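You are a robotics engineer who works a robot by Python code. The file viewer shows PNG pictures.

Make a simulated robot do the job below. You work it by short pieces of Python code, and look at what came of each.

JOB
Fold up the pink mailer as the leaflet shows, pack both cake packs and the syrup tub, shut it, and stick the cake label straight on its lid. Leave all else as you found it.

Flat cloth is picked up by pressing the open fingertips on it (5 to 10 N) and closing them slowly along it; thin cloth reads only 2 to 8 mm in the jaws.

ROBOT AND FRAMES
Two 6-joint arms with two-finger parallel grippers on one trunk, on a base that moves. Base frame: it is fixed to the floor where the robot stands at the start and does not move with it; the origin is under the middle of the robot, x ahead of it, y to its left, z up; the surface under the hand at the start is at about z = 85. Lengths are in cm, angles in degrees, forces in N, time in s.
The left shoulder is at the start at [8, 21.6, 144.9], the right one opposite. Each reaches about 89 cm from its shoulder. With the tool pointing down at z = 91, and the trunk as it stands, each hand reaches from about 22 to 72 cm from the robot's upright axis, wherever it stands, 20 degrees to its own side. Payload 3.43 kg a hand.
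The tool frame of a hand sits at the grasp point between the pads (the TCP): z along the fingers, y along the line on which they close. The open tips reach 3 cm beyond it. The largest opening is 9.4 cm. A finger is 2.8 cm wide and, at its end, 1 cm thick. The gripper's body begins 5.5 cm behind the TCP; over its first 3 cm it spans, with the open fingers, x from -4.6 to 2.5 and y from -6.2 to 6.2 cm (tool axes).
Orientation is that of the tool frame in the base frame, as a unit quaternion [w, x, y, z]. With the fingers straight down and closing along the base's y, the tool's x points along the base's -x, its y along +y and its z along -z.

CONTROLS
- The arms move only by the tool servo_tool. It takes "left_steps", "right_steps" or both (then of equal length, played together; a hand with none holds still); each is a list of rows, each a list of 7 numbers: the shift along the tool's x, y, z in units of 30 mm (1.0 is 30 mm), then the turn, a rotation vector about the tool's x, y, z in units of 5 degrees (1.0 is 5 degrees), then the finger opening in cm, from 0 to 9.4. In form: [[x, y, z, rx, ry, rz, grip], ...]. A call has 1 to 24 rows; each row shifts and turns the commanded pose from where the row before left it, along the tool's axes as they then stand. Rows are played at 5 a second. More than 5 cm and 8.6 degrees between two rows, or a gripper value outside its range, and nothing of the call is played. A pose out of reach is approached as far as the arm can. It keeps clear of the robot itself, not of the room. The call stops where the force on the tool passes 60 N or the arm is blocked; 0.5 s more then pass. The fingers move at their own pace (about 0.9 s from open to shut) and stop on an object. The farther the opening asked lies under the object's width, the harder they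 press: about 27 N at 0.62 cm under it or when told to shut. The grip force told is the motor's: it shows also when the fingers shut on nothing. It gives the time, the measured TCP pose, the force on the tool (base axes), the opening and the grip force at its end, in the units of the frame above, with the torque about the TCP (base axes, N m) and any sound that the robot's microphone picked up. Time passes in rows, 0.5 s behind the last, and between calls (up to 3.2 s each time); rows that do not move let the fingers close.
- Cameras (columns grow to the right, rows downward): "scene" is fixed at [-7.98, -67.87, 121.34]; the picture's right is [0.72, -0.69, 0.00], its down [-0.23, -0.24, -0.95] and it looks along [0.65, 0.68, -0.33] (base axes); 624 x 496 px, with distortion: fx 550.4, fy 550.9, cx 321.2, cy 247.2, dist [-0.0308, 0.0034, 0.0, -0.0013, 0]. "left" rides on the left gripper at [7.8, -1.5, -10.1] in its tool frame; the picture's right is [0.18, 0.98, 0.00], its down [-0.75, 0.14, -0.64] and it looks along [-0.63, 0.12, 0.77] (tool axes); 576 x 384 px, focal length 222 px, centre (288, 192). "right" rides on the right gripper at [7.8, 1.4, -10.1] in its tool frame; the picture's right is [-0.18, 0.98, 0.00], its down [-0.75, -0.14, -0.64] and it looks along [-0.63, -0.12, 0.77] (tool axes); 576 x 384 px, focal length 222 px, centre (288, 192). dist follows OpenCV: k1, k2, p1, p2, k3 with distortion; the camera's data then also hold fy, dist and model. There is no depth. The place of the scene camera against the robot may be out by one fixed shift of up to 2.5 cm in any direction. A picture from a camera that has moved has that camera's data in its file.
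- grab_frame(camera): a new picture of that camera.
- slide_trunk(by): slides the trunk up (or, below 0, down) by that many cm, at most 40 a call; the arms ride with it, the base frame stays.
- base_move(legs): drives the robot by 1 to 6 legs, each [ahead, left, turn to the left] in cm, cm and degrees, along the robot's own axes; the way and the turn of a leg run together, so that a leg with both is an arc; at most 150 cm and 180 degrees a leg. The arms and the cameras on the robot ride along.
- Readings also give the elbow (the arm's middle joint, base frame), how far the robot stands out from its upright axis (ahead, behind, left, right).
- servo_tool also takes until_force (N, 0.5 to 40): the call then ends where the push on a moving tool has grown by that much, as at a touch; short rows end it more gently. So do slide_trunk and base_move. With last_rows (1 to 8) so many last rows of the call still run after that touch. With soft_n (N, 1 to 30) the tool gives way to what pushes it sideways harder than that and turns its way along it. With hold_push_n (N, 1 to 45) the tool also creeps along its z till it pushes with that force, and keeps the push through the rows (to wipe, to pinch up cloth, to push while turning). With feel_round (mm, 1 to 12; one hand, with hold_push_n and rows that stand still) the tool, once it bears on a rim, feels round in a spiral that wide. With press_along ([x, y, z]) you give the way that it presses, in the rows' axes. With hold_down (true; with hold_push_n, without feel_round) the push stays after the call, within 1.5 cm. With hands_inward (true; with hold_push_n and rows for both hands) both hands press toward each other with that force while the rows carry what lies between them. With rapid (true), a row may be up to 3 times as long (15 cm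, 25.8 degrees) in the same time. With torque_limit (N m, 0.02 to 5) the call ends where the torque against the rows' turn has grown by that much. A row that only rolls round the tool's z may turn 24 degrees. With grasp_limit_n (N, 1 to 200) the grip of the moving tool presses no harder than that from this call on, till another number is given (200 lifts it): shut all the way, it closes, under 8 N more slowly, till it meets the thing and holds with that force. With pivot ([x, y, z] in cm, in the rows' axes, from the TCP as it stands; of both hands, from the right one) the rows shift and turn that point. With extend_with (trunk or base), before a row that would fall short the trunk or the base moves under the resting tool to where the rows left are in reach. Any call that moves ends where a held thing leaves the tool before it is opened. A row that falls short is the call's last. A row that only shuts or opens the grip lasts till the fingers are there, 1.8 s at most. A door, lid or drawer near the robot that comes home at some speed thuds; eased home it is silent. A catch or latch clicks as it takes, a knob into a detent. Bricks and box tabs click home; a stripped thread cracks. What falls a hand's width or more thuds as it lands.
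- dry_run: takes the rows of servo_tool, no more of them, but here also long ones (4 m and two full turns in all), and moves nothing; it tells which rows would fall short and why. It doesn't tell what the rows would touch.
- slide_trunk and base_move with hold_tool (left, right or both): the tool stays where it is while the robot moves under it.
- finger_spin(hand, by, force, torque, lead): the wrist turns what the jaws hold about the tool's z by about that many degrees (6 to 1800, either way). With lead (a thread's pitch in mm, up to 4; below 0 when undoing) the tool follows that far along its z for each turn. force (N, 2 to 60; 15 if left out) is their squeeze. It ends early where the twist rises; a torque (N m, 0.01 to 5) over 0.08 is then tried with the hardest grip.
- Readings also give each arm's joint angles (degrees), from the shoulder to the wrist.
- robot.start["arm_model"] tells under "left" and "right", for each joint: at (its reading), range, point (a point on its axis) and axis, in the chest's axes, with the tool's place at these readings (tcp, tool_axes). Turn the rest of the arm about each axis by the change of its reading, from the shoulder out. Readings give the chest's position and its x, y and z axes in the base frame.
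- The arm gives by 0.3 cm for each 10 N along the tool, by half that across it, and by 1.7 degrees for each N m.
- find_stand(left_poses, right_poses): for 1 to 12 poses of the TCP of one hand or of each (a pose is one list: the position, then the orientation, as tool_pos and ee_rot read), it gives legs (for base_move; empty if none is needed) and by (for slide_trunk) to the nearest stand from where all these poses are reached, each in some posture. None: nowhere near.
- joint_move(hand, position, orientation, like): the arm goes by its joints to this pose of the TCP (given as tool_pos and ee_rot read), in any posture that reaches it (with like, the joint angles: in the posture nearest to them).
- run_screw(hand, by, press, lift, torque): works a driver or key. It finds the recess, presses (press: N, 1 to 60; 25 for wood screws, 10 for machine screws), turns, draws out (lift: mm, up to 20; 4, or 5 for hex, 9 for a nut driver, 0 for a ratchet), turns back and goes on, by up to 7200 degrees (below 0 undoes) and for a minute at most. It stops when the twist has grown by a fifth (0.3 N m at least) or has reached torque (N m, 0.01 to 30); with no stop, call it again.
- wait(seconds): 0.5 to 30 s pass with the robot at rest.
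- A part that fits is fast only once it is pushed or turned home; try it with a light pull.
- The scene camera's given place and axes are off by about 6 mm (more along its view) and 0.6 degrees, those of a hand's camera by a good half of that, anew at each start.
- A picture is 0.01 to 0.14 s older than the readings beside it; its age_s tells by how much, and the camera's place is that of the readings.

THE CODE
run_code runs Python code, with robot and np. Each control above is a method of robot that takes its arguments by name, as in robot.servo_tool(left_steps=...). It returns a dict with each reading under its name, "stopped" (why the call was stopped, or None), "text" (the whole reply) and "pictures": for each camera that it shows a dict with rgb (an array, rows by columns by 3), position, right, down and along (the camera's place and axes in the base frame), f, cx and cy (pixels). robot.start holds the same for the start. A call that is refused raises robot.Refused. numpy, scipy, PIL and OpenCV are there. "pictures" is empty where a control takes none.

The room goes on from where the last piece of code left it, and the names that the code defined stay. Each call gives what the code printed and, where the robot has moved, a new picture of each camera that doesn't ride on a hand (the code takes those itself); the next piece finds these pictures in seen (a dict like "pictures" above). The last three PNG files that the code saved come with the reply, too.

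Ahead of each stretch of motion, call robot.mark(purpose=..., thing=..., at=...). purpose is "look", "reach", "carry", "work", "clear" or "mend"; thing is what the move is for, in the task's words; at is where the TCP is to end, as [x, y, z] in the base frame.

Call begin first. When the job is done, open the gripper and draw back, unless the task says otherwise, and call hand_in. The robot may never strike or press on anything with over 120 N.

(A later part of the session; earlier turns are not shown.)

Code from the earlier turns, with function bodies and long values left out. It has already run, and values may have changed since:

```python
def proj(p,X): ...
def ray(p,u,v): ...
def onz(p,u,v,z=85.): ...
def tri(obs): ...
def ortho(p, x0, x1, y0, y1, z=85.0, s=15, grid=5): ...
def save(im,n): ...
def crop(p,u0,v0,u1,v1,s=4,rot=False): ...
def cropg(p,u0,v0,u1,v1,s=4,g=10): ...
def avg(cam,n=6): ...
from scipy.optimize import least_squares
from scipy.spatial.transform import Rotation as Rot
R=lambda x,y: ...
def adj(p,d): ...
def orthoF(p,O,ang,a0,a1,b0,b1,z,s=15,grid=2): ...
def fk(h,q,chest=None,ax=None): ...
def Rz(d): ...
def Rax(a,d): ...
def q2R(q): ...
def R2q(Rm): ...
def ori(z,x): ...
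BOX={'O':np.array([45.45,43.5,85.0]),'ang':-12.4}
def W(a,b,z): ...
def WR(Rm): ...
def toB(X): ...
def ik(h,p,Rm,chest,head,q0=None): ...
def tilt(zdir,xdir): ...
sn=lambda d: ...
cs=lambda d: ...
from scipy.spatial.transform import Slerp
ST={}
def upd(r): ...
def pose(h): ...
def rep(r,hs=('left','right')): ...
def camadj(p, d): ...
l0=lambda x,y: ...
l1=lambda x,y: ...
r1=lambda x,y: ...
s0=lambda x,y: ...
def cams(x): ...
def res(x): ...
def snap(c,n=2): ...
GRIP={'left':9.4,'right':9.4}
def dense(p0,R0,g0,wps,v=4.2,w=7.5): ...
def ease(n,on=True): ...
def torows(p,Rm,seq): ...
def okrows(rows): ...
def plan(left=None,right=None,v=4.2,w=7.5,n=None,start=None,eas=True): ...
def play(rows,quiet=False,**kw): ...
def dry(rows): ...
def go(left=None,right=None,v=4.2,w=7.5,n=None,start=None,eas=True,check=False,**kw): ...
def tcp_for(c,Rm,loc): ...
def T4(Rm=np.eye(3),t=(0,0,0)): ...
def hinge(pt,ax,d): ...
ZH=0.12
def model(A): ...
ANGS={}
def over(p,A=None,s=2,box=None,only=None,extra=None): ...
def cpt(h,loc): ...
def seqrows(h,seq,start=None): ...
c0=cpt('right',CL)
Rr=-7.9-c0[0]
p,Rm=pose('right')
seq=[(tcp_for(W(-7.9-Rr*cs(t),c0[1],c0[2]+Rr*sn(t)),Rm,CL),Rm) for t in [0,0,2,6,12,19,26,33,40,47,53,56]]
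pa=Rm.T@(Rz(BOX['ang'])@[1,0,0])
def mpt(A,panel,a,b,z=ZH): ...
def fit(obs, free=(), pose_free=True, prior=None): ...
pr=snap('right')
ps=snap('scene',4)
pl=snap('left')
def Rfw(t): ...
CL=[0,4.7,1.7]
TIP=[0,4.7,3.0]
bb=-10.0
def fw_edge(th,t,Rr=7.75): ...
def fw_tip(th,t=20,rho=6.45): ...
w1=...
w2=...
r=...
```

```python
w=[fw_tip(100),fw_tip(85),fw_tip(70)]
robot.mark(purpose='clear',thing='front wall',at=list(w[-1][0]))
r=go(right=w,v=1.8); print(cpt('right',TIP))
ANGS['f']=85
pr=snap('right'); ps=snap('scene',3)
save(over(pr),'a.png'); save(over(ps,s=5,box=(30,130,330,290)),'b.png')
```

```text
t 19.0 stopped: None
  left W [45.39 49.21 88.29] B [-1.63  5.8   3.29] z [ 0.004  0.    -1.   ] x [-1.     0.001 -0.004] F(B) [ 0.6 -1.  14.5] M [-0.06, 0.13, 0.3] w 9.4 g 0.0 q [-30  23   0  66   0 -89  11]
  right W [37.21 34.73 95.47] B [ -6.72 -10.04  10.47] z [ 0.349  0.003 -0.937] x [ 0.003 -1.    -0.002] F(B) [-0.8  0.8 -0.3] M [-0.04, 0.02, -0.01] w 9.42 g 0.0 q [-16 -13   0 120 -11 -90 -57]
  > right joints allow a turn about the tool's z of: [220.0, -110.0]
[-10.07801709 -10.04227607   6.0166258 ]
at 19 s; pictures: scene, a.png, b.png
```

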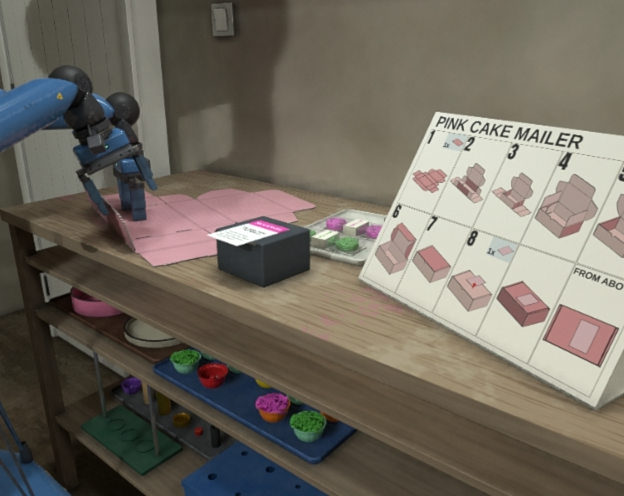

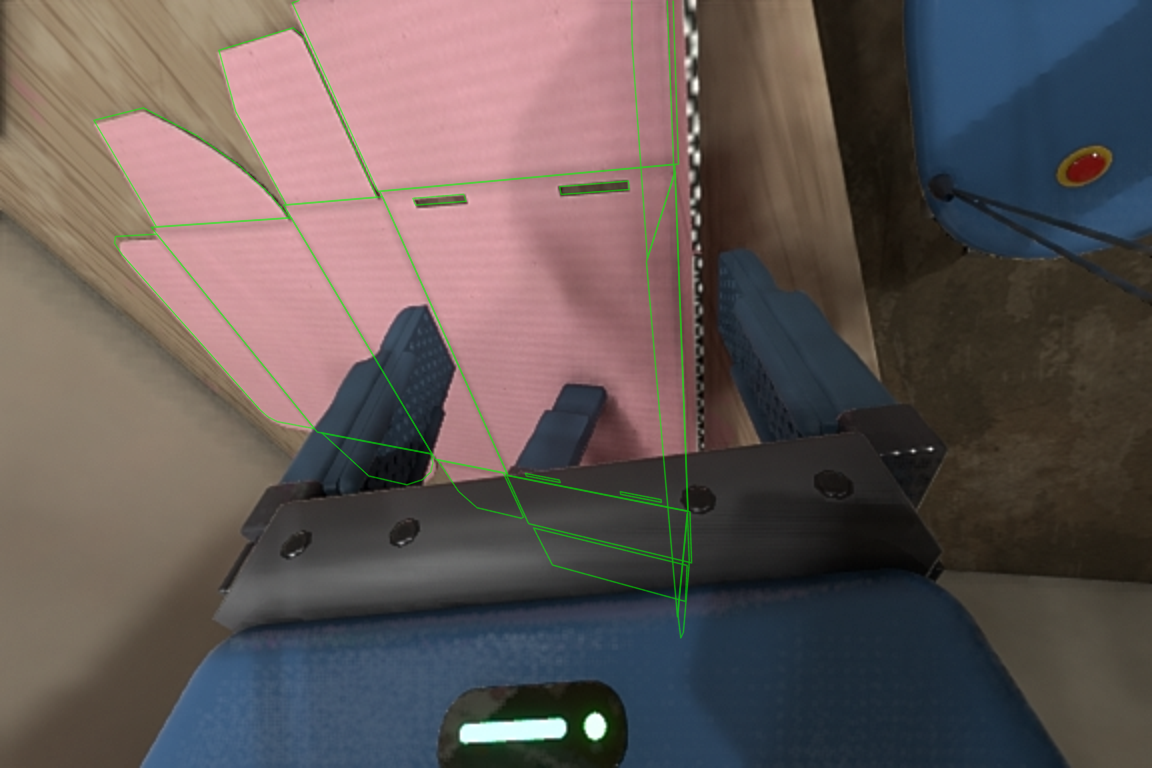

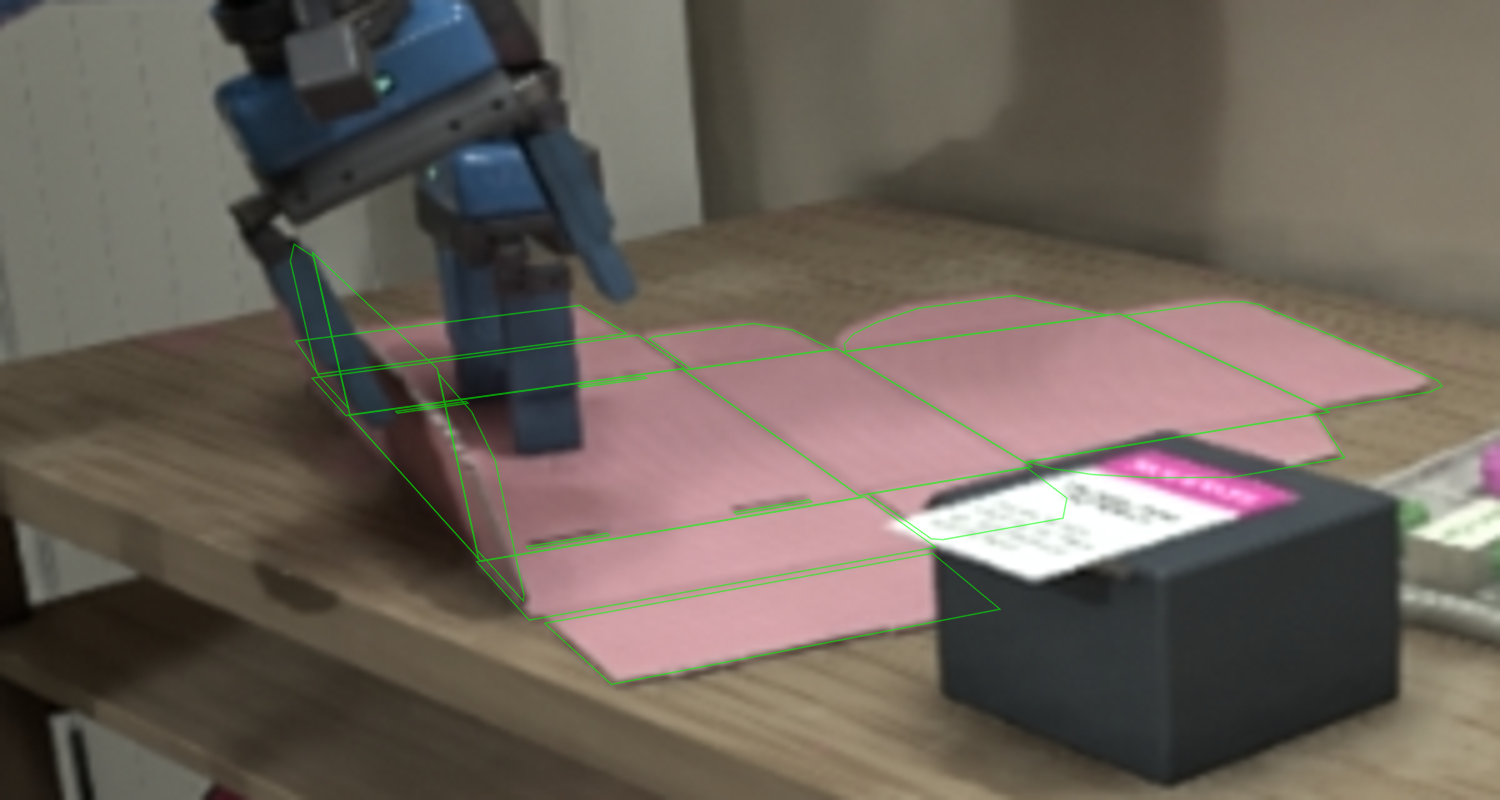

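```python
def edge_angle(p,key,panel,a0,b0,a1,b1,uvs,rng):
    best=[]
    for th in rng:
        A=dict(ANGS); A[key]=th
        X=np.array([W(*mpt(A,panel,a0+(a1-a0)*t,b0+(b1-b0)*t)) for t in np.linspace(0,1,200)]); q=proj(p,X)
        best.append(np.mean([np.linalg.norm(q-uv,axis=1).min() for uv in uvs]))
    i=int(np.argmin(best)); return rng[i],round(best[i],2)
print(edge_angle(pr,'f','f',-15.75,-12,-15.75,12,[(697/2,260/2),(701/2,440/2)],np.arange(50,100,.5)))
p,Rm=pose('right')
for th in [72,73,74,75]:
    A=dict(ANGS);A['f']=th; print(th,(Rm.T@(W(*mpt(A,'f',-15.75,-10))-p)).round(2))
pl=snap('left'); ANGS['f']=74
save(np.hstack([crop(pr,300,60,420,240,6),]),'a.png'); save(over(pl),'b.png')
```

```text
(np.float64(74.5), np.float64(0.93))
72 [-0.05  4.38  1.44]
73 [-0.05  4.25  1.45]
74 [-0.04  4.11  1.46]
75 [-0.04  3.97  1.47]
at 19 s; pictures: a.png, b.png
```

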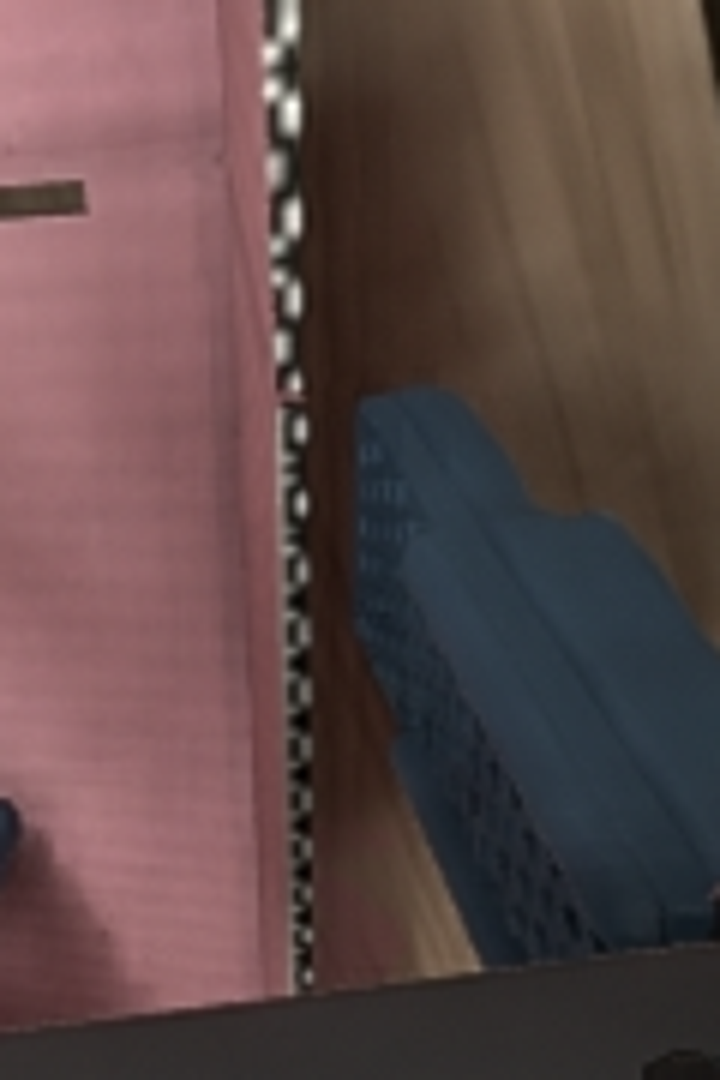

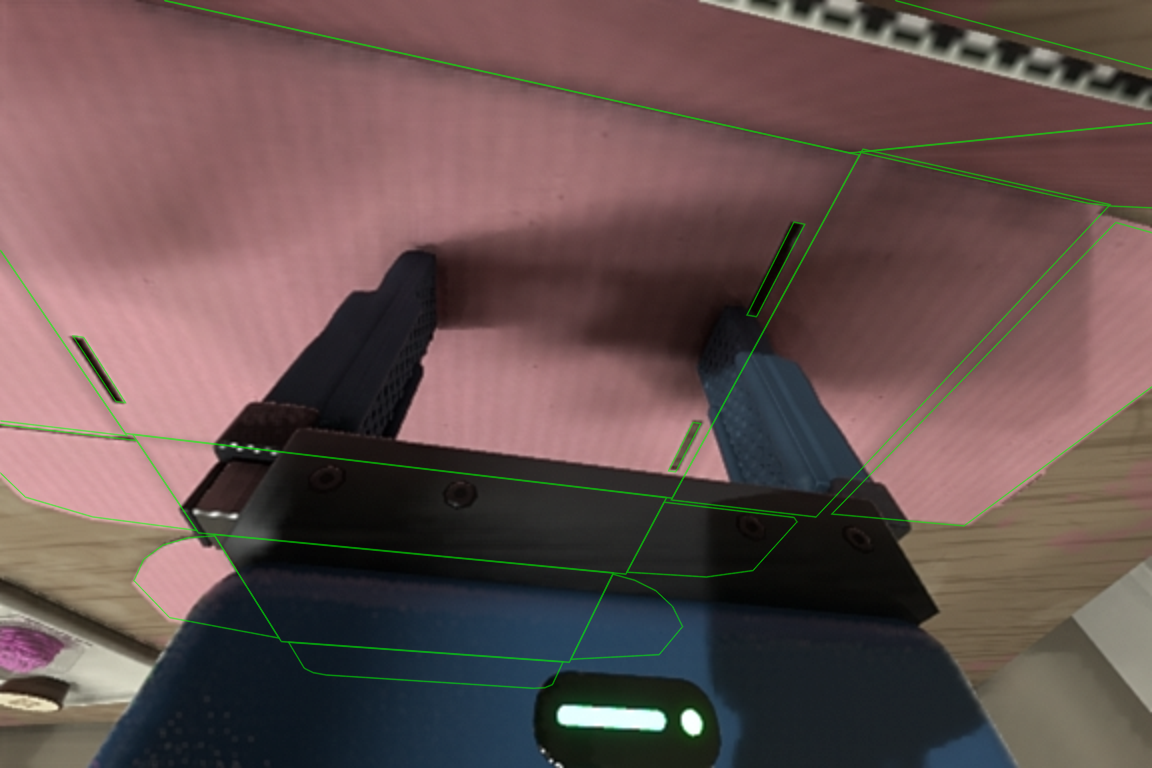

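```python
def press(h,N=14,dz=0.15,n=3):
    r=upd(robot.servo_tool(**{h+'_steps':[[0,0,dz,0,0,0,GRIP[h]]]+[[0,0,0,0,0,0,GRIP[h]]]*n},hold_push_n=N,hold_down=True)); rep(r,[h]); return r
DOWN=tilt([0,0,-1],[-1,0,0])
robot.mark(purpose='reach',thing='hold the mailer base down',at=list(W(1.5,5.8,3.3)))
r=go(left=[(W(-1.3,5.8,4.4),DOWN),(W(1.0,5.8,4.4),DOWN),(W(1.5,5.8,3.8),DOWN)],n=4,quiet=True)
press('left')
w=[fw_tip(85),fw_tip(100),fw_tip(112),fw_tip(124),fw_tip(134)]
robot.mark(purpose='work',thing='fold up the front wall',at=list(w[-1][0]))
rows,_=plan(right=w,v=1.5); rows['right']+=[[0,0,0,0,0,0,9.4]]*3
r=play(rows); print(cpt('right',TIP))
pa=snap('right')
w=[fw_tip(115),fw_tip(95),fw_tip(78)]
robot.mark(purpose='clear',thing='front wall',at=list(w[-1][0]))
r=go(right=w,v=2.0)
pr=snap('right'); ps=snap('scene',3)
ANGS['f']=133; save(over(pa),'a.png')
ANGS['f']=88; save(over(pr),'b.png')
```

```text
t 21.3 stopped: None
  left W [48.18 48.76 88.23] B [1.19 5.92 3.23] z [ 0.  0. -1.] x [-1.     0.013  0.   ] F(B) [-3.8  2.  11.8] M [-0.12, 0.13, -0.02] w 9.37 g 0.1 q [-29  29   0  57   0 -86  10]
  > left joints allow a turn about the tool's z of: [180.0, -160.0]
t 23.2 stopped: None
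  left W [48.24 48.74 88.27] B [1.25 5.91 3.27] z [ 0.004 -0.002 -1.   ] x [-1.     0.011 -0.004] F(B) [-1.7  0.4 13.2] M [-0.08, 0.15, 0.01] w 9.37 g 0.0 q [-29  29   0  56   0 -85  10]
  right W [43.65 33.42 94.47] B [ -0.15 -10.02   9.47] z [ 0.334 -0.006 -0.943] x [-0.003 -1.     0.005] F(B) [-3.  -0.2  3. ] M [0.11, 0.27, 0.04] w 9.42 g 0.1 q [ -9  -3   0 110  -9 -89 -63]
  > right joints allow a turn about the tool's z of: [230.0, -110.0]
[ -3.57983409 -10.03115858   5.07311664]
t 24.8 stopped: None
  left W [48.24 48.73 88.27] B [1.25 5.9  3.27] z [ 0.002 -0.002 -1.   ] x [-1.     0.011 -0.002] F(B) [-3.2  0.4 14.4] M [-0.07, 0.14, 0.02] w 9.37 g 0.1 q [-29  29   0  56   0 -85  10]
  right W [37.76 34.67 95.79] B [-6.17 -9.99 10.79] z [ 0.35  -0.004 -0.937] x [-0.003 -1.     0.003] F(B) [ 0.3  0.7 -0.4] M [-0.01, -0.04, -0.03] w 9.42 g 0.0 q [-15 -11   0 119 -11 -91 -58]
  > right joints allow a turn about the tool's z of: [230.0, -110.0]
at 25 s; pictures: scene, a.png, b.png
```

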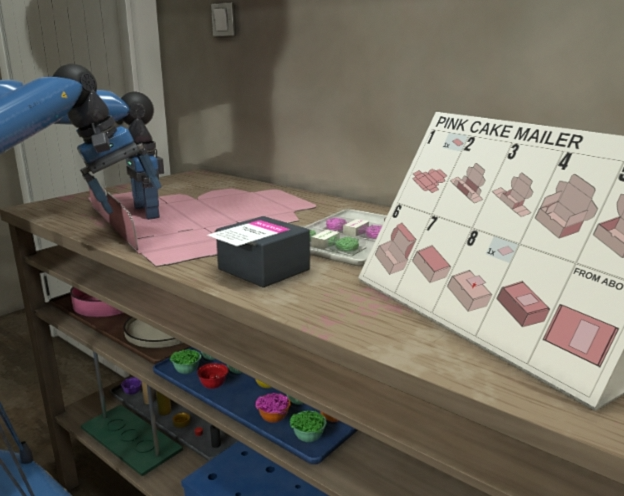

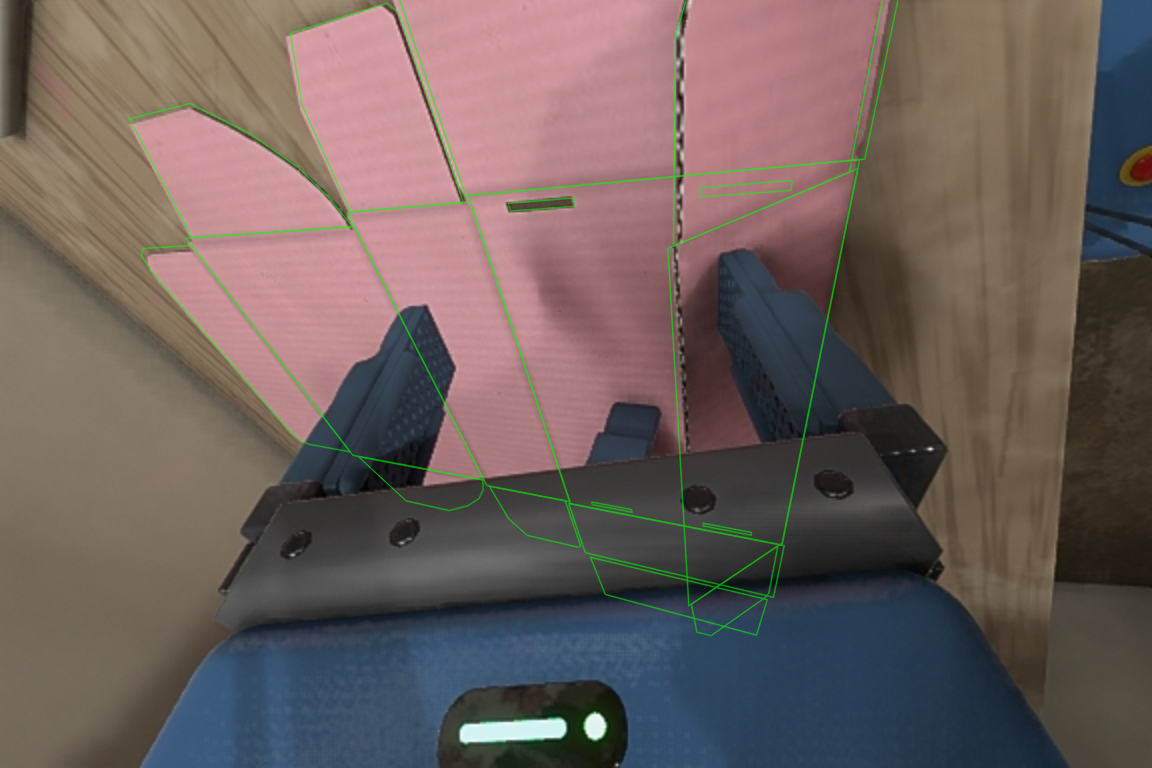

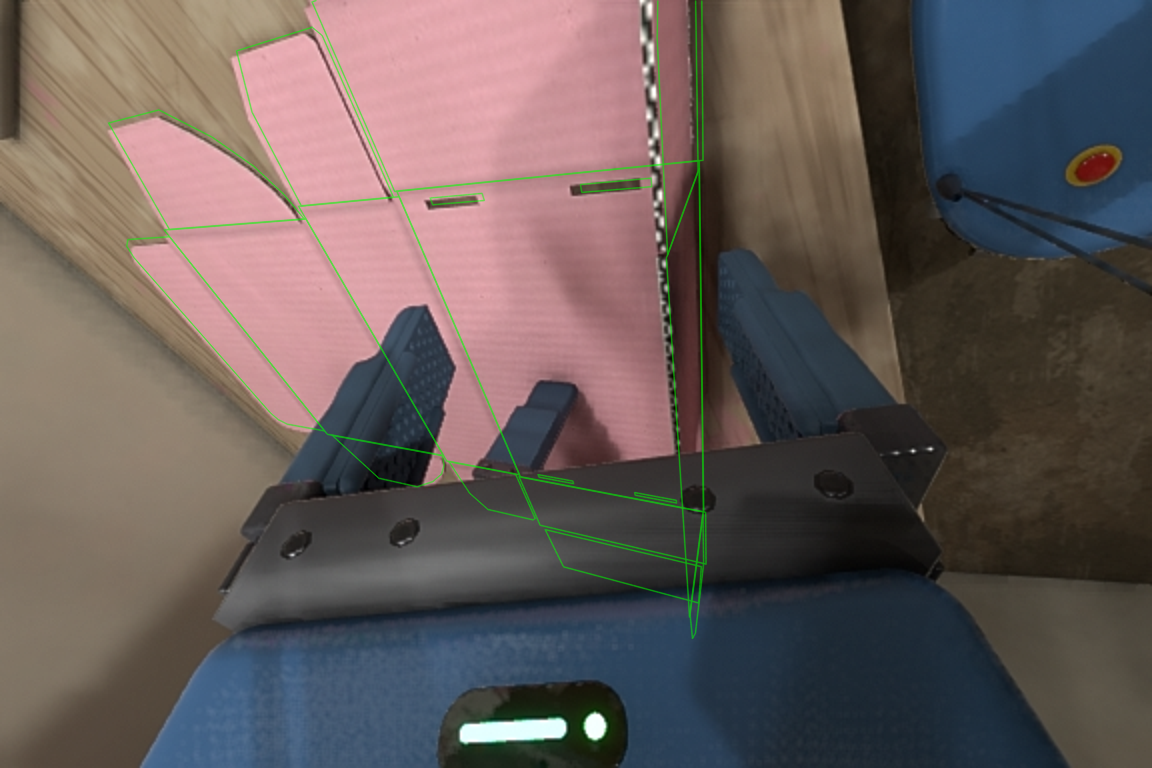

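```python
ANGS['f']=87.5
def chest(): 
    ax=np.array(ST['chest axes']); return np.array(ST['chest position'],float), np.degrees(np.arctan2(ax[0][1],ax[0][0]))
def Rs(t,s=1): return tilt([0,s*sn(t),-cs(t)],[-1,0,0])   # s=1: right hand leaning to its side
TIPm=[0,-4.7,3.0]
def lidfork(c1,c2,el,al=23.0,bt=-13.5,g=0.2):
    A={'b':c1,'l':c2}; T=model(A)['l'][0]; pt=(T@[al,bt,ZH,1])[:3]; u=T[:3,0]; 
    z=np.array([0,cs(el),-sn(el)]); Rm=tilt(z,-u)
    return (tcp_for(W(*pt),Rm,[0,-g/2+0.1,3.0]),Rm,g)
T=[('right','edge',tcp_for(W(24.5,-18.6,0.05),Rs(2.5),TIPm),Rs(2.5)),
('right','lift',tcp_for(W(24.4,-17,4.5),Rs(20),TIPm),Rs(20)),
('right','ramp',tcp_for(W(24,-15,4.5),Rs(50),TIPm),Rs(50)),
('right','f25',*lidfork(25,5,35,g=4)[:2]),('right','f50',*lidfork(50,5,30,g=1)[:2]),('right','f90',*lidfork(90,0,25)[:2]),('right','f132',*lidfork(132,-47,25)[:2]),
('left','hold',W(-4,5.8,3.3),DOWN),('left','hold+',W(-4,5.8,6),DOWN)]
c,hd=chest()
for dz in [-6,-10,-14]:
    print('trunk',dz)
    for h,n,p,Rm in T:
        q,e,pp=ik(h,p,Rm,c+[0,0,dz],hd); print(' ',h,n,p.round(1),q.round(0),round(e,2),'elbow',pp[3].round(0),'wrist',pp[5].round(0))
```

```text
trunk -6
  right edge [67.  24.5 88.3] [  9.  58.   0.  12.   3. -70.   9.] 0.16 elbow [ 38.  24. 123.] wrist [ 67.  24. 109.]
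  right lift [67.  24.9 93.9] [ 14.  47.   0.  43.  20. -88.   4.] 0.0 elbow [ 34.  22. 117.] wrist [ 66.  18. 113.]
  right ramp [66.4 24.4 95. ] [ 23.  50.   0.  29.  50. -86. -11.] 0.0 elbow [ 34.  17. 118.] wrist [ 63.   9. 108.]
  right f25 [62.9 24.4 95.2] [ 25.  39.   0.  47.  55. -93. -32.] 0.0 elbow [ 30.  18. 113.] wrist [ 59.   8. 107.]
  right f50 [59.1 24.2 98.8] [  27.   31.    0.   65.   60. -100.  -50.] 0.0 elbow [ 25.  18. 110.] wrist [ 55.   7. 109.]
  right f90 [ 50.3  25.7 101.5] [  30.   16.    0.   90.   68. -107.  -80.] 0.0 elbow [ 18.  20. 105.] wrist [ 47.   8. 110.]
  right f132 [45.7 26.7 99.4] [  32.    8.    0.   97.   68. -108.  -76.] 0.0 elbow [ 13.  22. 104.] wrist [ 42.   8. 108.]
  left hold [43.1 49.7 88.3] [ -30.   19.    0.   83.    0. -102.   12.] 0.0 elbow [ 14.  62. 106.] wrist [ 43.  50. 109.]
  left hold+ [43.1 49.7 91. ] [ -30.   19.    0.   87.    0. -107.   12.] 0.0 elbow [ 14.  62. 106.] wrist [ 43.  50. 112.]
trunk -10
  right edge [67.  24.5 88.3] [  9.  50.   0.  36.   2. -86.  10.] 0.0 elbow [ 35.  25. 114.] wrist [ 67.  24. 109.]
  right lift [67.  24.9 93.9] [ 14.  46.   0.  51.  20. -96.   7.] 0.0 elbow [ 34.  22. 113.] wrist [ 66.  18. 113.]
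  right ramp [66.4 24.4 95. ] [ 23.  46.   0.  43.  50. -93.  -3.] 0.0 elbow [ 33.  18. 112.] wrist [ 63.   9. 108.]
  right f25 [62.9 24.4 95.2] [ 25.  38.   0.  56.  55. -97. -26.] 0.0 elbow [ 29.  18. 108.] wrist [ 59.   8. 107.]
  right f50 [59.1 24.2 98.8] [  27.   31.    0.   72.   62. -104.  -44.] 0.0 elbow [ 26.  18. 106.] wrist [ 55.   7. 109.]
  right f90 [ 50.3  25.7 101.5] [  30.   17.    0.   95.   70. -109.  -73.] 0.0 elbow [ 18.  20. 101.] wrist [ 47.   8. 110.]
  right f132 [45.7 26.7 99.4] [  32.    9.    0.  102.   70. -110.  -69.] 0.0 elbow [ 14.  21. 100.] wrist [ 42.   8. 108.]
  left hold [43.1 49.7 88.3] [ -30.   20.    0.   89.    0. -109.   12.] 0.0 elbow [ 14.  62. 102.] wrist [ 43.  50. 109.]
  left hold+ [43.1 49.7 91. ] [ -30.   21.    0.   93.    0. -113.   12.] 0.0 elbow [ 15.  62. 102.] wrist [ 43.  50. 112.]
trunk -14
  right edge [67.  24.5 88.3] [  9.  49.   0.  46.   2. -94.  10.] 0.0 elbow [ 35.  25. 110.] wrist [ 67.  24. 109.]
  right lift [67.  24.9 93.9] [  14.   47.    0.   57.   20. -102.    9.] 0.0 elbow [ 34.  22. 109.] wrist [ 66.  18. 113.]
  right ramp [66.4 24.4 95. ] [ 23.  45.   0.  52.  50. -98.   3.] 0.0 elbow [ 33.  18. 108.] wrist [ 63.   9. 108.]
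  right f25 [62.9 24.4 95.2] [  25.   38.    0.   63.   56. -101.  -20.] 0.0 elbow [ 29.  18. 104.] wrist [ 59.   8. 107.]
  right f50 [59.1 24.2 98.8] [  27.   32.    0.   77.   63. -107.  -38.] 0.0 elbow [ 26.  18. 102.] wrist [ 55.   7. 109.]
  right f90 [ 50.3  25.7 101.5] [  30.   19.    0.  100.   73. -112.  -67.] 0.0 elbow [19. 19. 98.] wrist [ 47.   8. 110.]
  right f132 [45.7 26.7 99.4] [  32.   11.    0.  107.   73. -113.  -62.] 0.0 elbow [15. 21. 96.] wrist [ 42.   8. 108.]
  left hold [43.1 49.7 88.3] [ -30.   21.    0.   94.    0. -115.   12.] 0.19 elbow [15. 62. 98.] wrist [ 43.  50. 109.]
  left hold+ [43.1 49.7 91. ] [ -30.   21.    0.   97.    0. -115.   12.] 1.89 elbow [15. 62. 98.] wrist [ 43.  50. 110.]
at 25 s; pictures: none, as the robot has not moved
```

```python
p,Rm=pose('right'); Rt=Rs(2.5)
def slerp(R0,R1,t): return Slerp([0,1],Rot.from_matrix([R0,R1]))(t).as_matrix()
pt=tcp_for(W(24.5,-18.8,1.2),Rt,TIPm)+[0,0,9]
Rw=[(p+[0,0,3.3],Rm),(W(4,-12,14.8),slerp(Rm,Rt,.35)),(pt,Rt)]
Lw=[(W(0.8,5.8,4.5),DOWN),(W(-3.6,5.8,4.5),DOWN),(W(-4.1,5.8,4.2),DOWN)]
r=go(Lw,Rw,check=True)
if 'short' not in r['text']:
    robot.mark(purpose='reach',thing='mailer lid and back wall',at=list(pt-[0,0,9]))
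    r=go(Lw,Rw)
    r=upd(robot.slide_trunk(by=-9,hold_tool='left')); rep(r)
    robot.mark(purpose='work',thing='hold the mailer base down',at=list(W(-4.1,5.8,3.3)))
    press('left',25)
    pr=snap('right'); pl=snap('left')
    save(over(pr),'a.png'); save(over(pl),'b.png')
```

```text
DRY 15 every row is in reach
t 29.0 stopped: None
  left W [42.98 49.61 88.46] B [-4.08  5.7   3.46] z [-0.007  0.005 -1.   ] x [-1.     0.001  0.007] F(B) [-0.1  0.6  0. ] M [0.02, -0.03, 0.02] w 9.4 g 0.0 q [-31  18   0  74   0 -92  12]
  right W [67.31 24.21 98.19] B [ 24.88 -14.27  13.19] z [ 0.001  0.052 -0.999] x [-1.     0.001 -0.001] F(B) [0.3 0.6 0.7] M [-0.02, -0.01, 0.05] w 9.42 g 0.1 q [  9  50   0  36   3 -86   9]
  > left joints allow a turn about the tool's z of: [180.0, -160.0]
  > right joints allow a turn about the tool's z of: [160.0, -180.0]
t 30.9 stopped: None
  left W [43.02 49.67 88.59] B [-4.05  5.77  3.59] z [-0.007  0.005 -1.   ] x [-1.     0.001  0.007] F(B) [ 0.4 -0.1  0.7] M [-0.01, 0.0, -0.02] w 9.4 g 0.0 q [ -31   19    0   88    0 -108   12]
  right W [67.21 24.34 89.29] B [ 24.76 -14.16   4.29] z [ 0.001  0.052 -0.999] x [-1.     0.001 -0.001] F(B) [ 0.6  1.  -0.3] M [0.02, 0.02, 0.01] w 9.42 g 0.1 q [  9  50   0  36   3 -86   9]
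t 32.0 stopped: None
  left W [43.01 49.59 88.22] B [-4.04  5.69  3.22] z [ 0.002  0.    -1.   ] x [-1.     0.003 -0.002] F(B) [-3.3  1.6 25.9] M [-0.02, 0.15, -0.02] w 9.34 g 0.0 q [ -30   19    0   87    0 -107   12]
  > left joints allow a turn about the tool's z of: [180.0, -160.0]
at 32 s; pictures: scene, a.png, b.png
```

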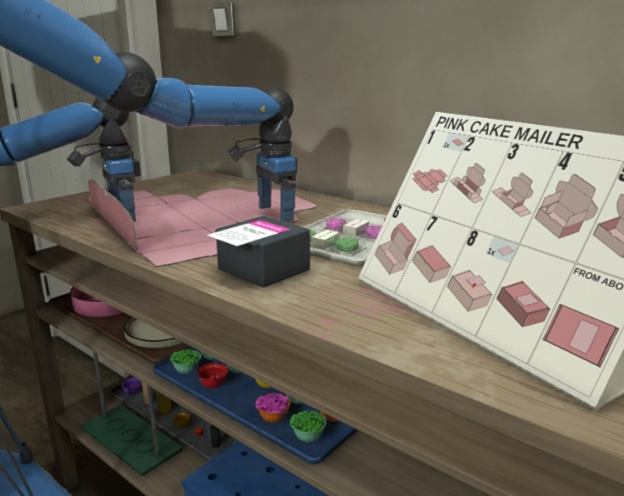

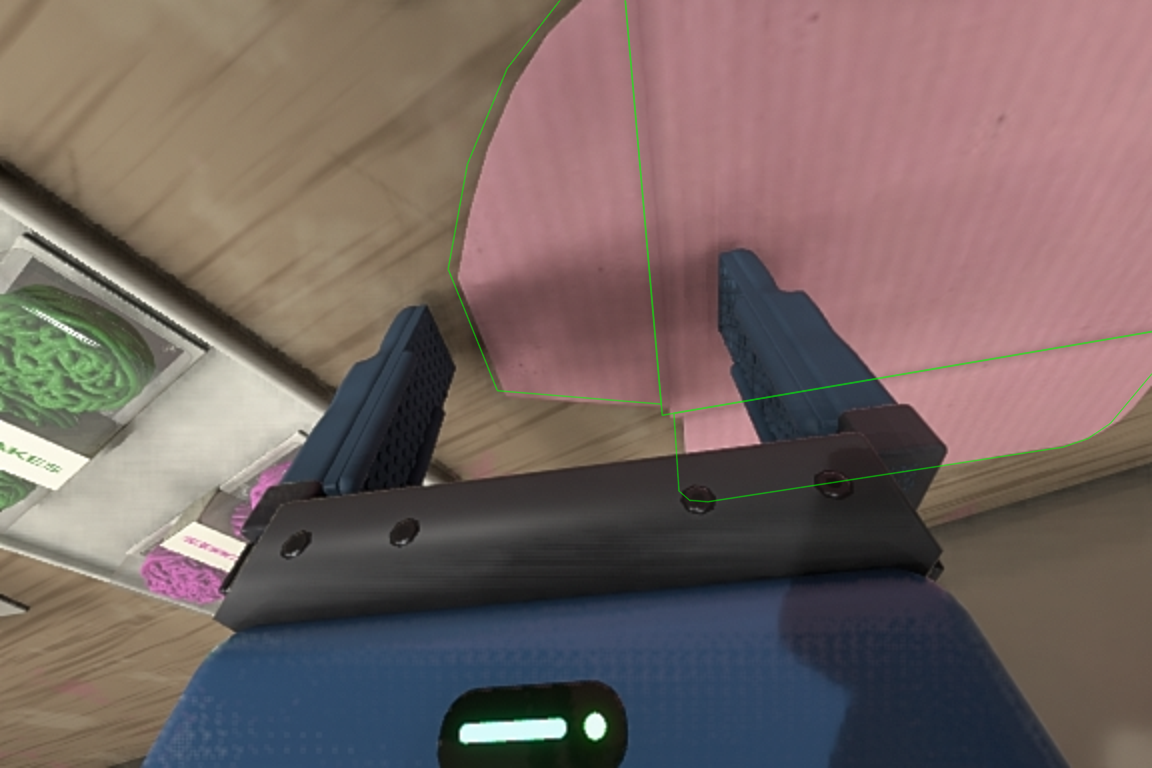

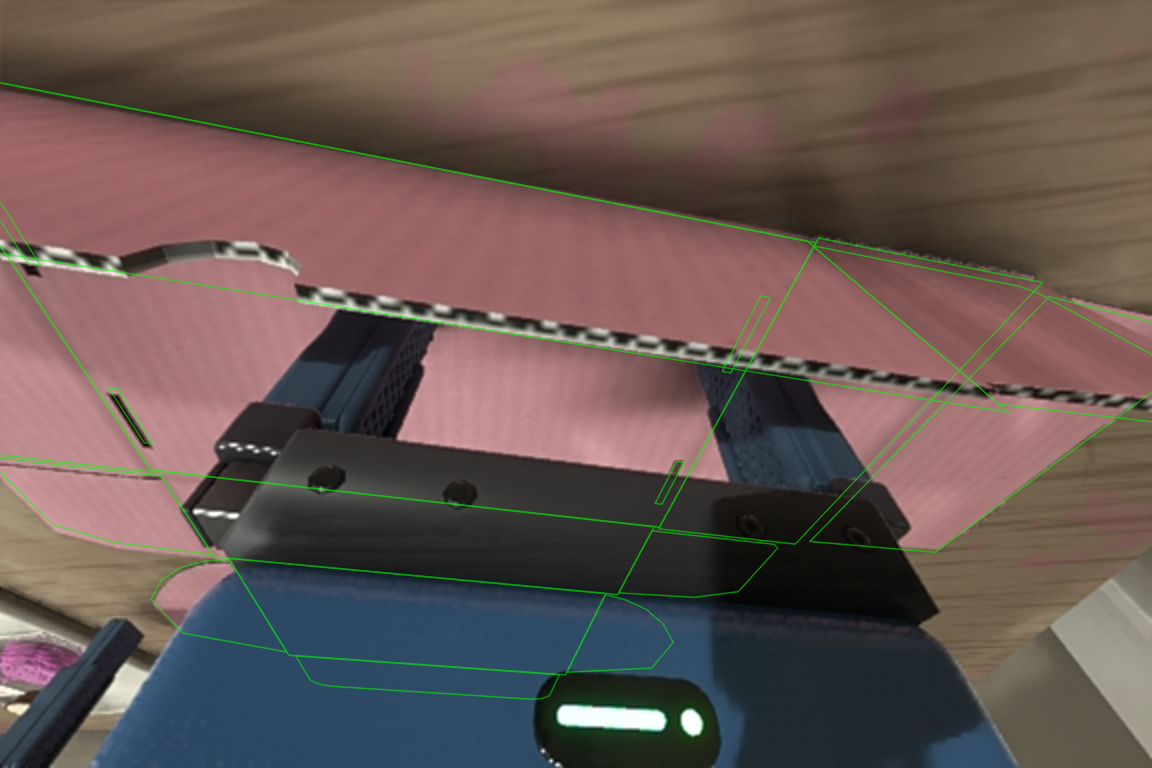

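```python
print(toB(onz(pr,458/2,279/2,85.22)),toB(onz(pr,499/2,391/2,85.22)))
print(cpt('right',TIPm))
robot.mark(purpose='reach',thing='lid flap edge',at=list(tcp_for(W(24.8,-17.8,0),Rt,TIPm)))
r=go(right=[(tcp_for(W(24.9,-18.5,-0.4),Rt,TIPm),Rt)],n=7,eas=False,until_force=3)
print(cpt('right',TIPm),cpt('right',[0,4.7,3]))
pr=snap('right'); print(toB(onz(pr,458/2,279/2,85.22)))
save(over(pr,s=6,box=(180,100,400,260)),'a.png')
```

```text
[ 22.99562367 -17.81370523   0.22      ] [ 28.18097555 -17.94298348   0.22      ]
[ 24.63235038 -18.77131102   1.11717243]
t 33.9 stopped: stopped in row 7 (right hand): the force on the tool changed by as much as was asked; the commanded pose now lies on the row's line, as far along as the tool got
  left W [43.01 49.59 88.22] B [-4.04  5.69  3.22] z [ 0.002  0.    -1.   ] x [-1.     0.003 -0.002] F(B) [-3.2  1.7 25.5] M [-0.09, 0.14, -0.06] w 9.34 g 0.0 q [ -30   19    0   88    0 -107   12]
  right W [67.23 24.31 88.32] B [ 24.78 -14.18   3.32] z [-0.     0.044 -0.999] x [-1.     0.001  0.001] F(B) [ 0.8  0.1 -1.3] M [0.02, -0.02, 0.01] w 9.42 g 0.1 q [  9  52   0  29   2 -81  10]
  > right joints allow a turn about the tool's z of: [160.0, -180.0]
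  > stopped in row 7 (right hand): the force on the tool changed by as much as was asked; the commanded pose now lies on the row's line, as far along as the tool got
[ 24.77606342 -18.74653429   0.11543199] [24.78622759 -9.35570457  0.53041865]
[ 22.77056243 -17.45526915   0.22      ]
at 34 s; pictures: scene, a.png
```

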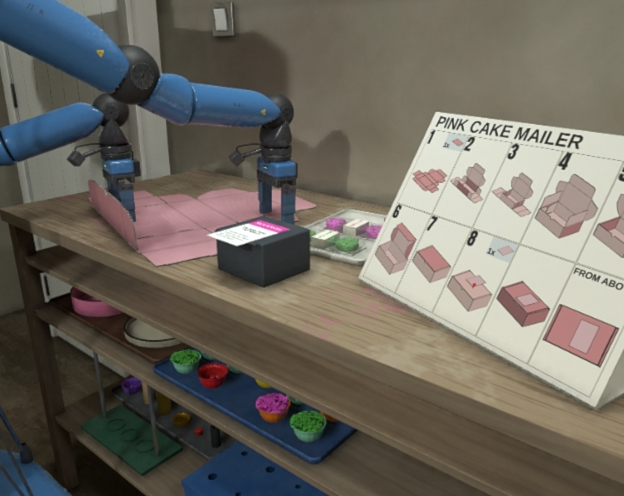

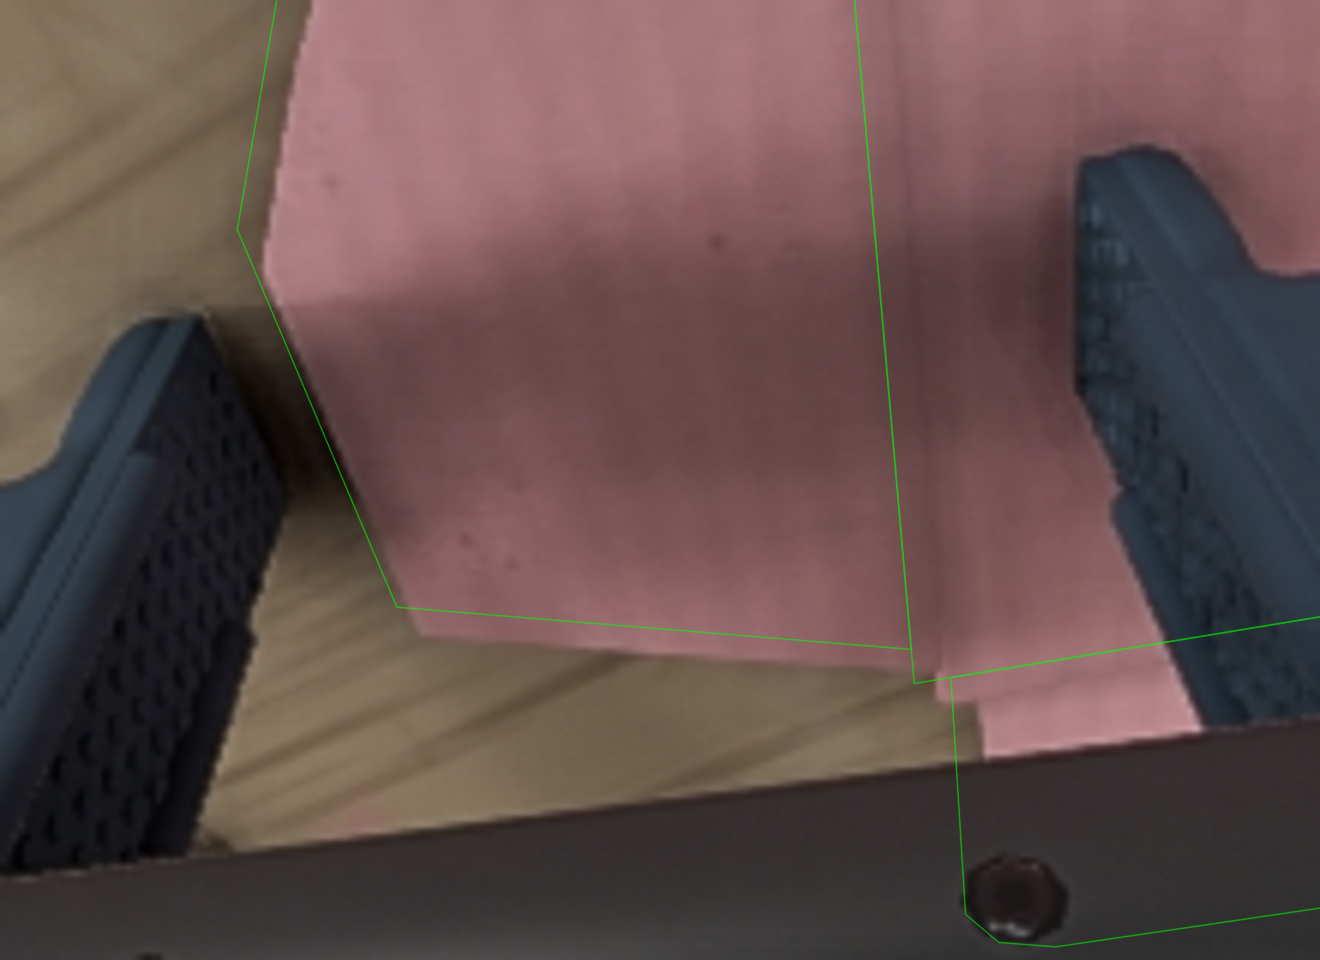

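```python
p,Rm=pose('right'); bdir=Rz(BOX['ang'])@[0,1,0]
seq=[(p+bdir*d,Rm) for d in [0.3,0.6,0.9,1.1,1.25,1.25,1.25]]
r=play({'right':seqrows('right',seq)},hold_push_n=3)
print(cpt('right',TIPm),cpt('right',[0,4.7,3]))
pr=snap('right')
save(over(pr,s=6,box=(180,100,400,260)),'a.png')
```

```text
t 35.4 stopped: None
  left W [43.02 49.59 88.22] B [-4.03  5.69  3.22] z [ 0.004  0.    -1.   ] x [-1.    -0.001 -0.004] F(B) [-0.6  4.5 26.3] M [-0.15, 0.15, -0.03] w 9.34 g 0.2 q [ -30   19    0   88    0 -107   12]
  right W [67.52 25.33 88.15] B [ 24.86 -13.13   3.15] z [ 0.003  0.034 -0.999] x [-1.    -0.001 -0.003] F(B) [ 0.5 -7.5  4.2] M [-0.39, 0.13, 0.11] w 9.42 g 0.4 q [  8  55   0  24   2 -79  10]
  > right joints allow a turn about the tool's z of: [160.0, -180.0]
[ 2.48727038e+01 -1.77199751e+01 -9.97737186e-03] [24.86366757 -8.3255487   0.3135515 ]
at 35 s; pictures: scene, a.png
```

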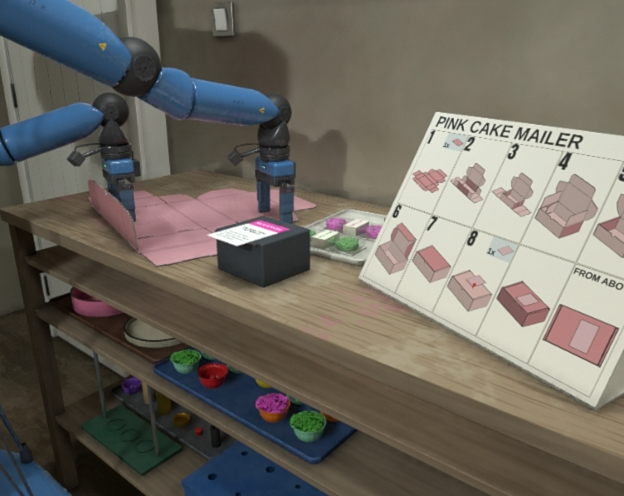

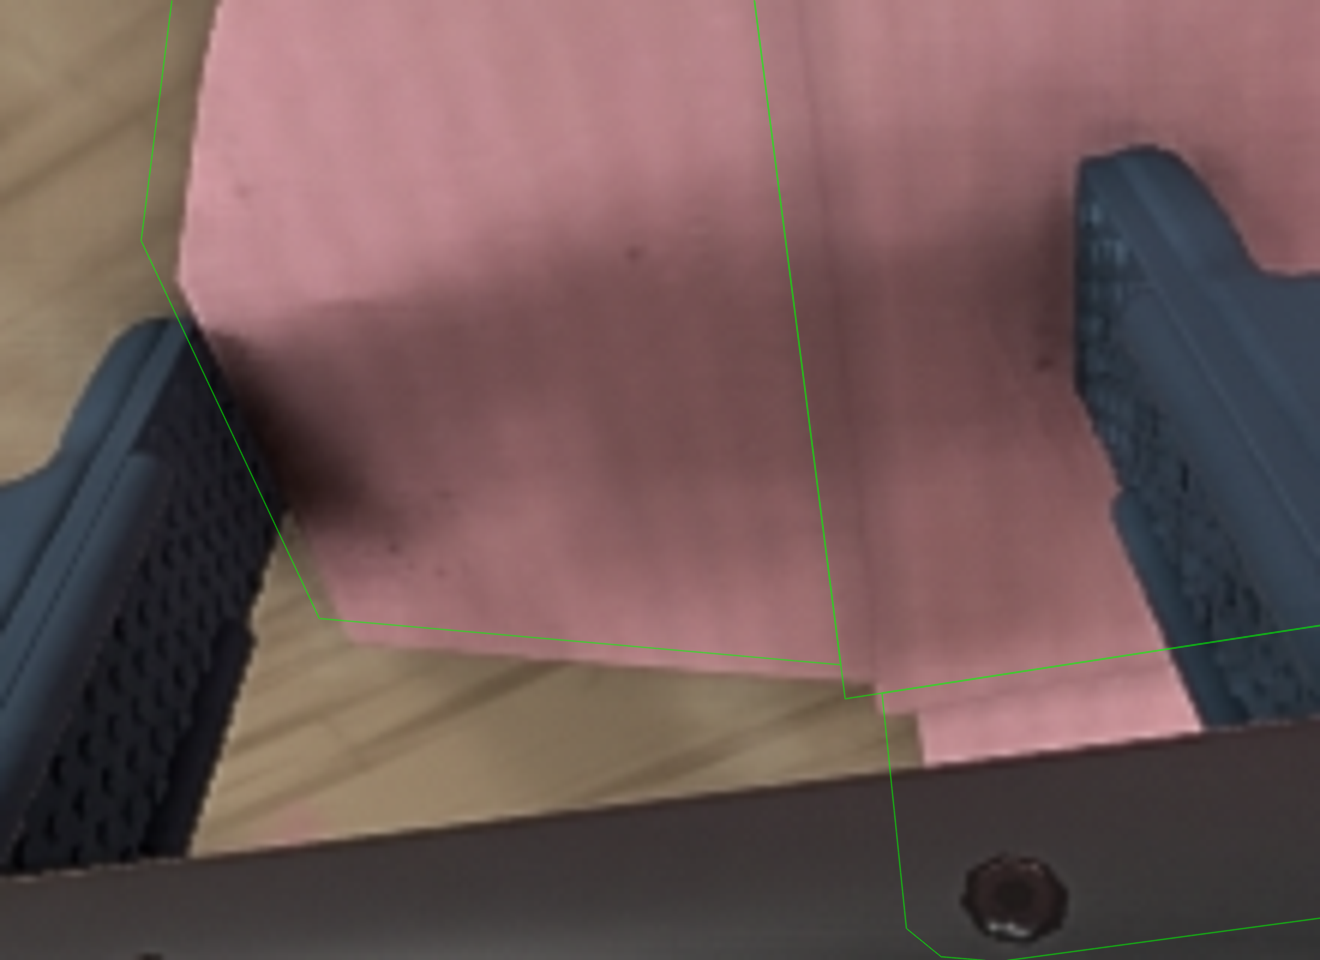

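```python
p,Rm=pose('right'); c0=cpt('right',TIPm); adir=Rz(BOX['ang'])@[1,0,0]
seq=[]
for ph,h,t,ex in [(2,0.1,0,0.08),(6,0.2,0,0.14),(11,0.3,1,0.16),(16,0.45,4,0.16),(21,0.6,8,0.16),(26,0.7,13,0.16),(30,0.8,18,0.16),(31,0.8,20,0.16)]:
    R2=Rax(adir,t)@Rm
    seq.append((tcp_for(W(c0[0],c0[1]+6.75*(1-cs(ph))+ex,c0[2]+6.75*sn(ph)+h),R2,TIPm),R2))
print(Rz(-BOX['ang'])@seq[-1][1][:,2])
robot.mark(purpose='work',thing='lift the lid by its flap',at=list(seq[-1][0]))
r=play({'right':seqrows('right',seq)})
print(cpt('right',TIPm))
ANGS.update(lfR=30,b=2)
pr=snap('right'); ps=snap('scene',3)
save(over(pr),'a.png'); save(over(ps,s=5,box=(60,130,360,290)),'b.png')
```

```text
[ 0.00250307  0.37416089 -0.92736043]
t 38.0 stopped: None
  left W [43.05 49.59 88.22] B [-4.    5.7   3.22] z [ 0.004  0.    -1.   ] x [-1.    -0.005 -0.004] F(B) [-1.6  2.5 25.4] M [-0.1, 0.15, 0.21] w 9.34 g 0.0 q [ -30   19    0   88    0 -107   12]
  right W [67.65 25.37 93.67] B [ 24.98 -13.06   8.67] z [ 0.     0.379 -0.925] x [-1.    -0.003 -0.001] F(B) [ 0.2  0.9 -0.3] M [-0.03, 0.0, 0.0] w 9.42 g 0.0 q [ 14  48   0  44  22 -91   5]
  > right joints allow a turn about the tool's z of: [160.0, -170.0]
[ 24.99538861 -16.27335822   4.1128094 ]
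at 38 s; pictures: scene, a.png, b.png
```

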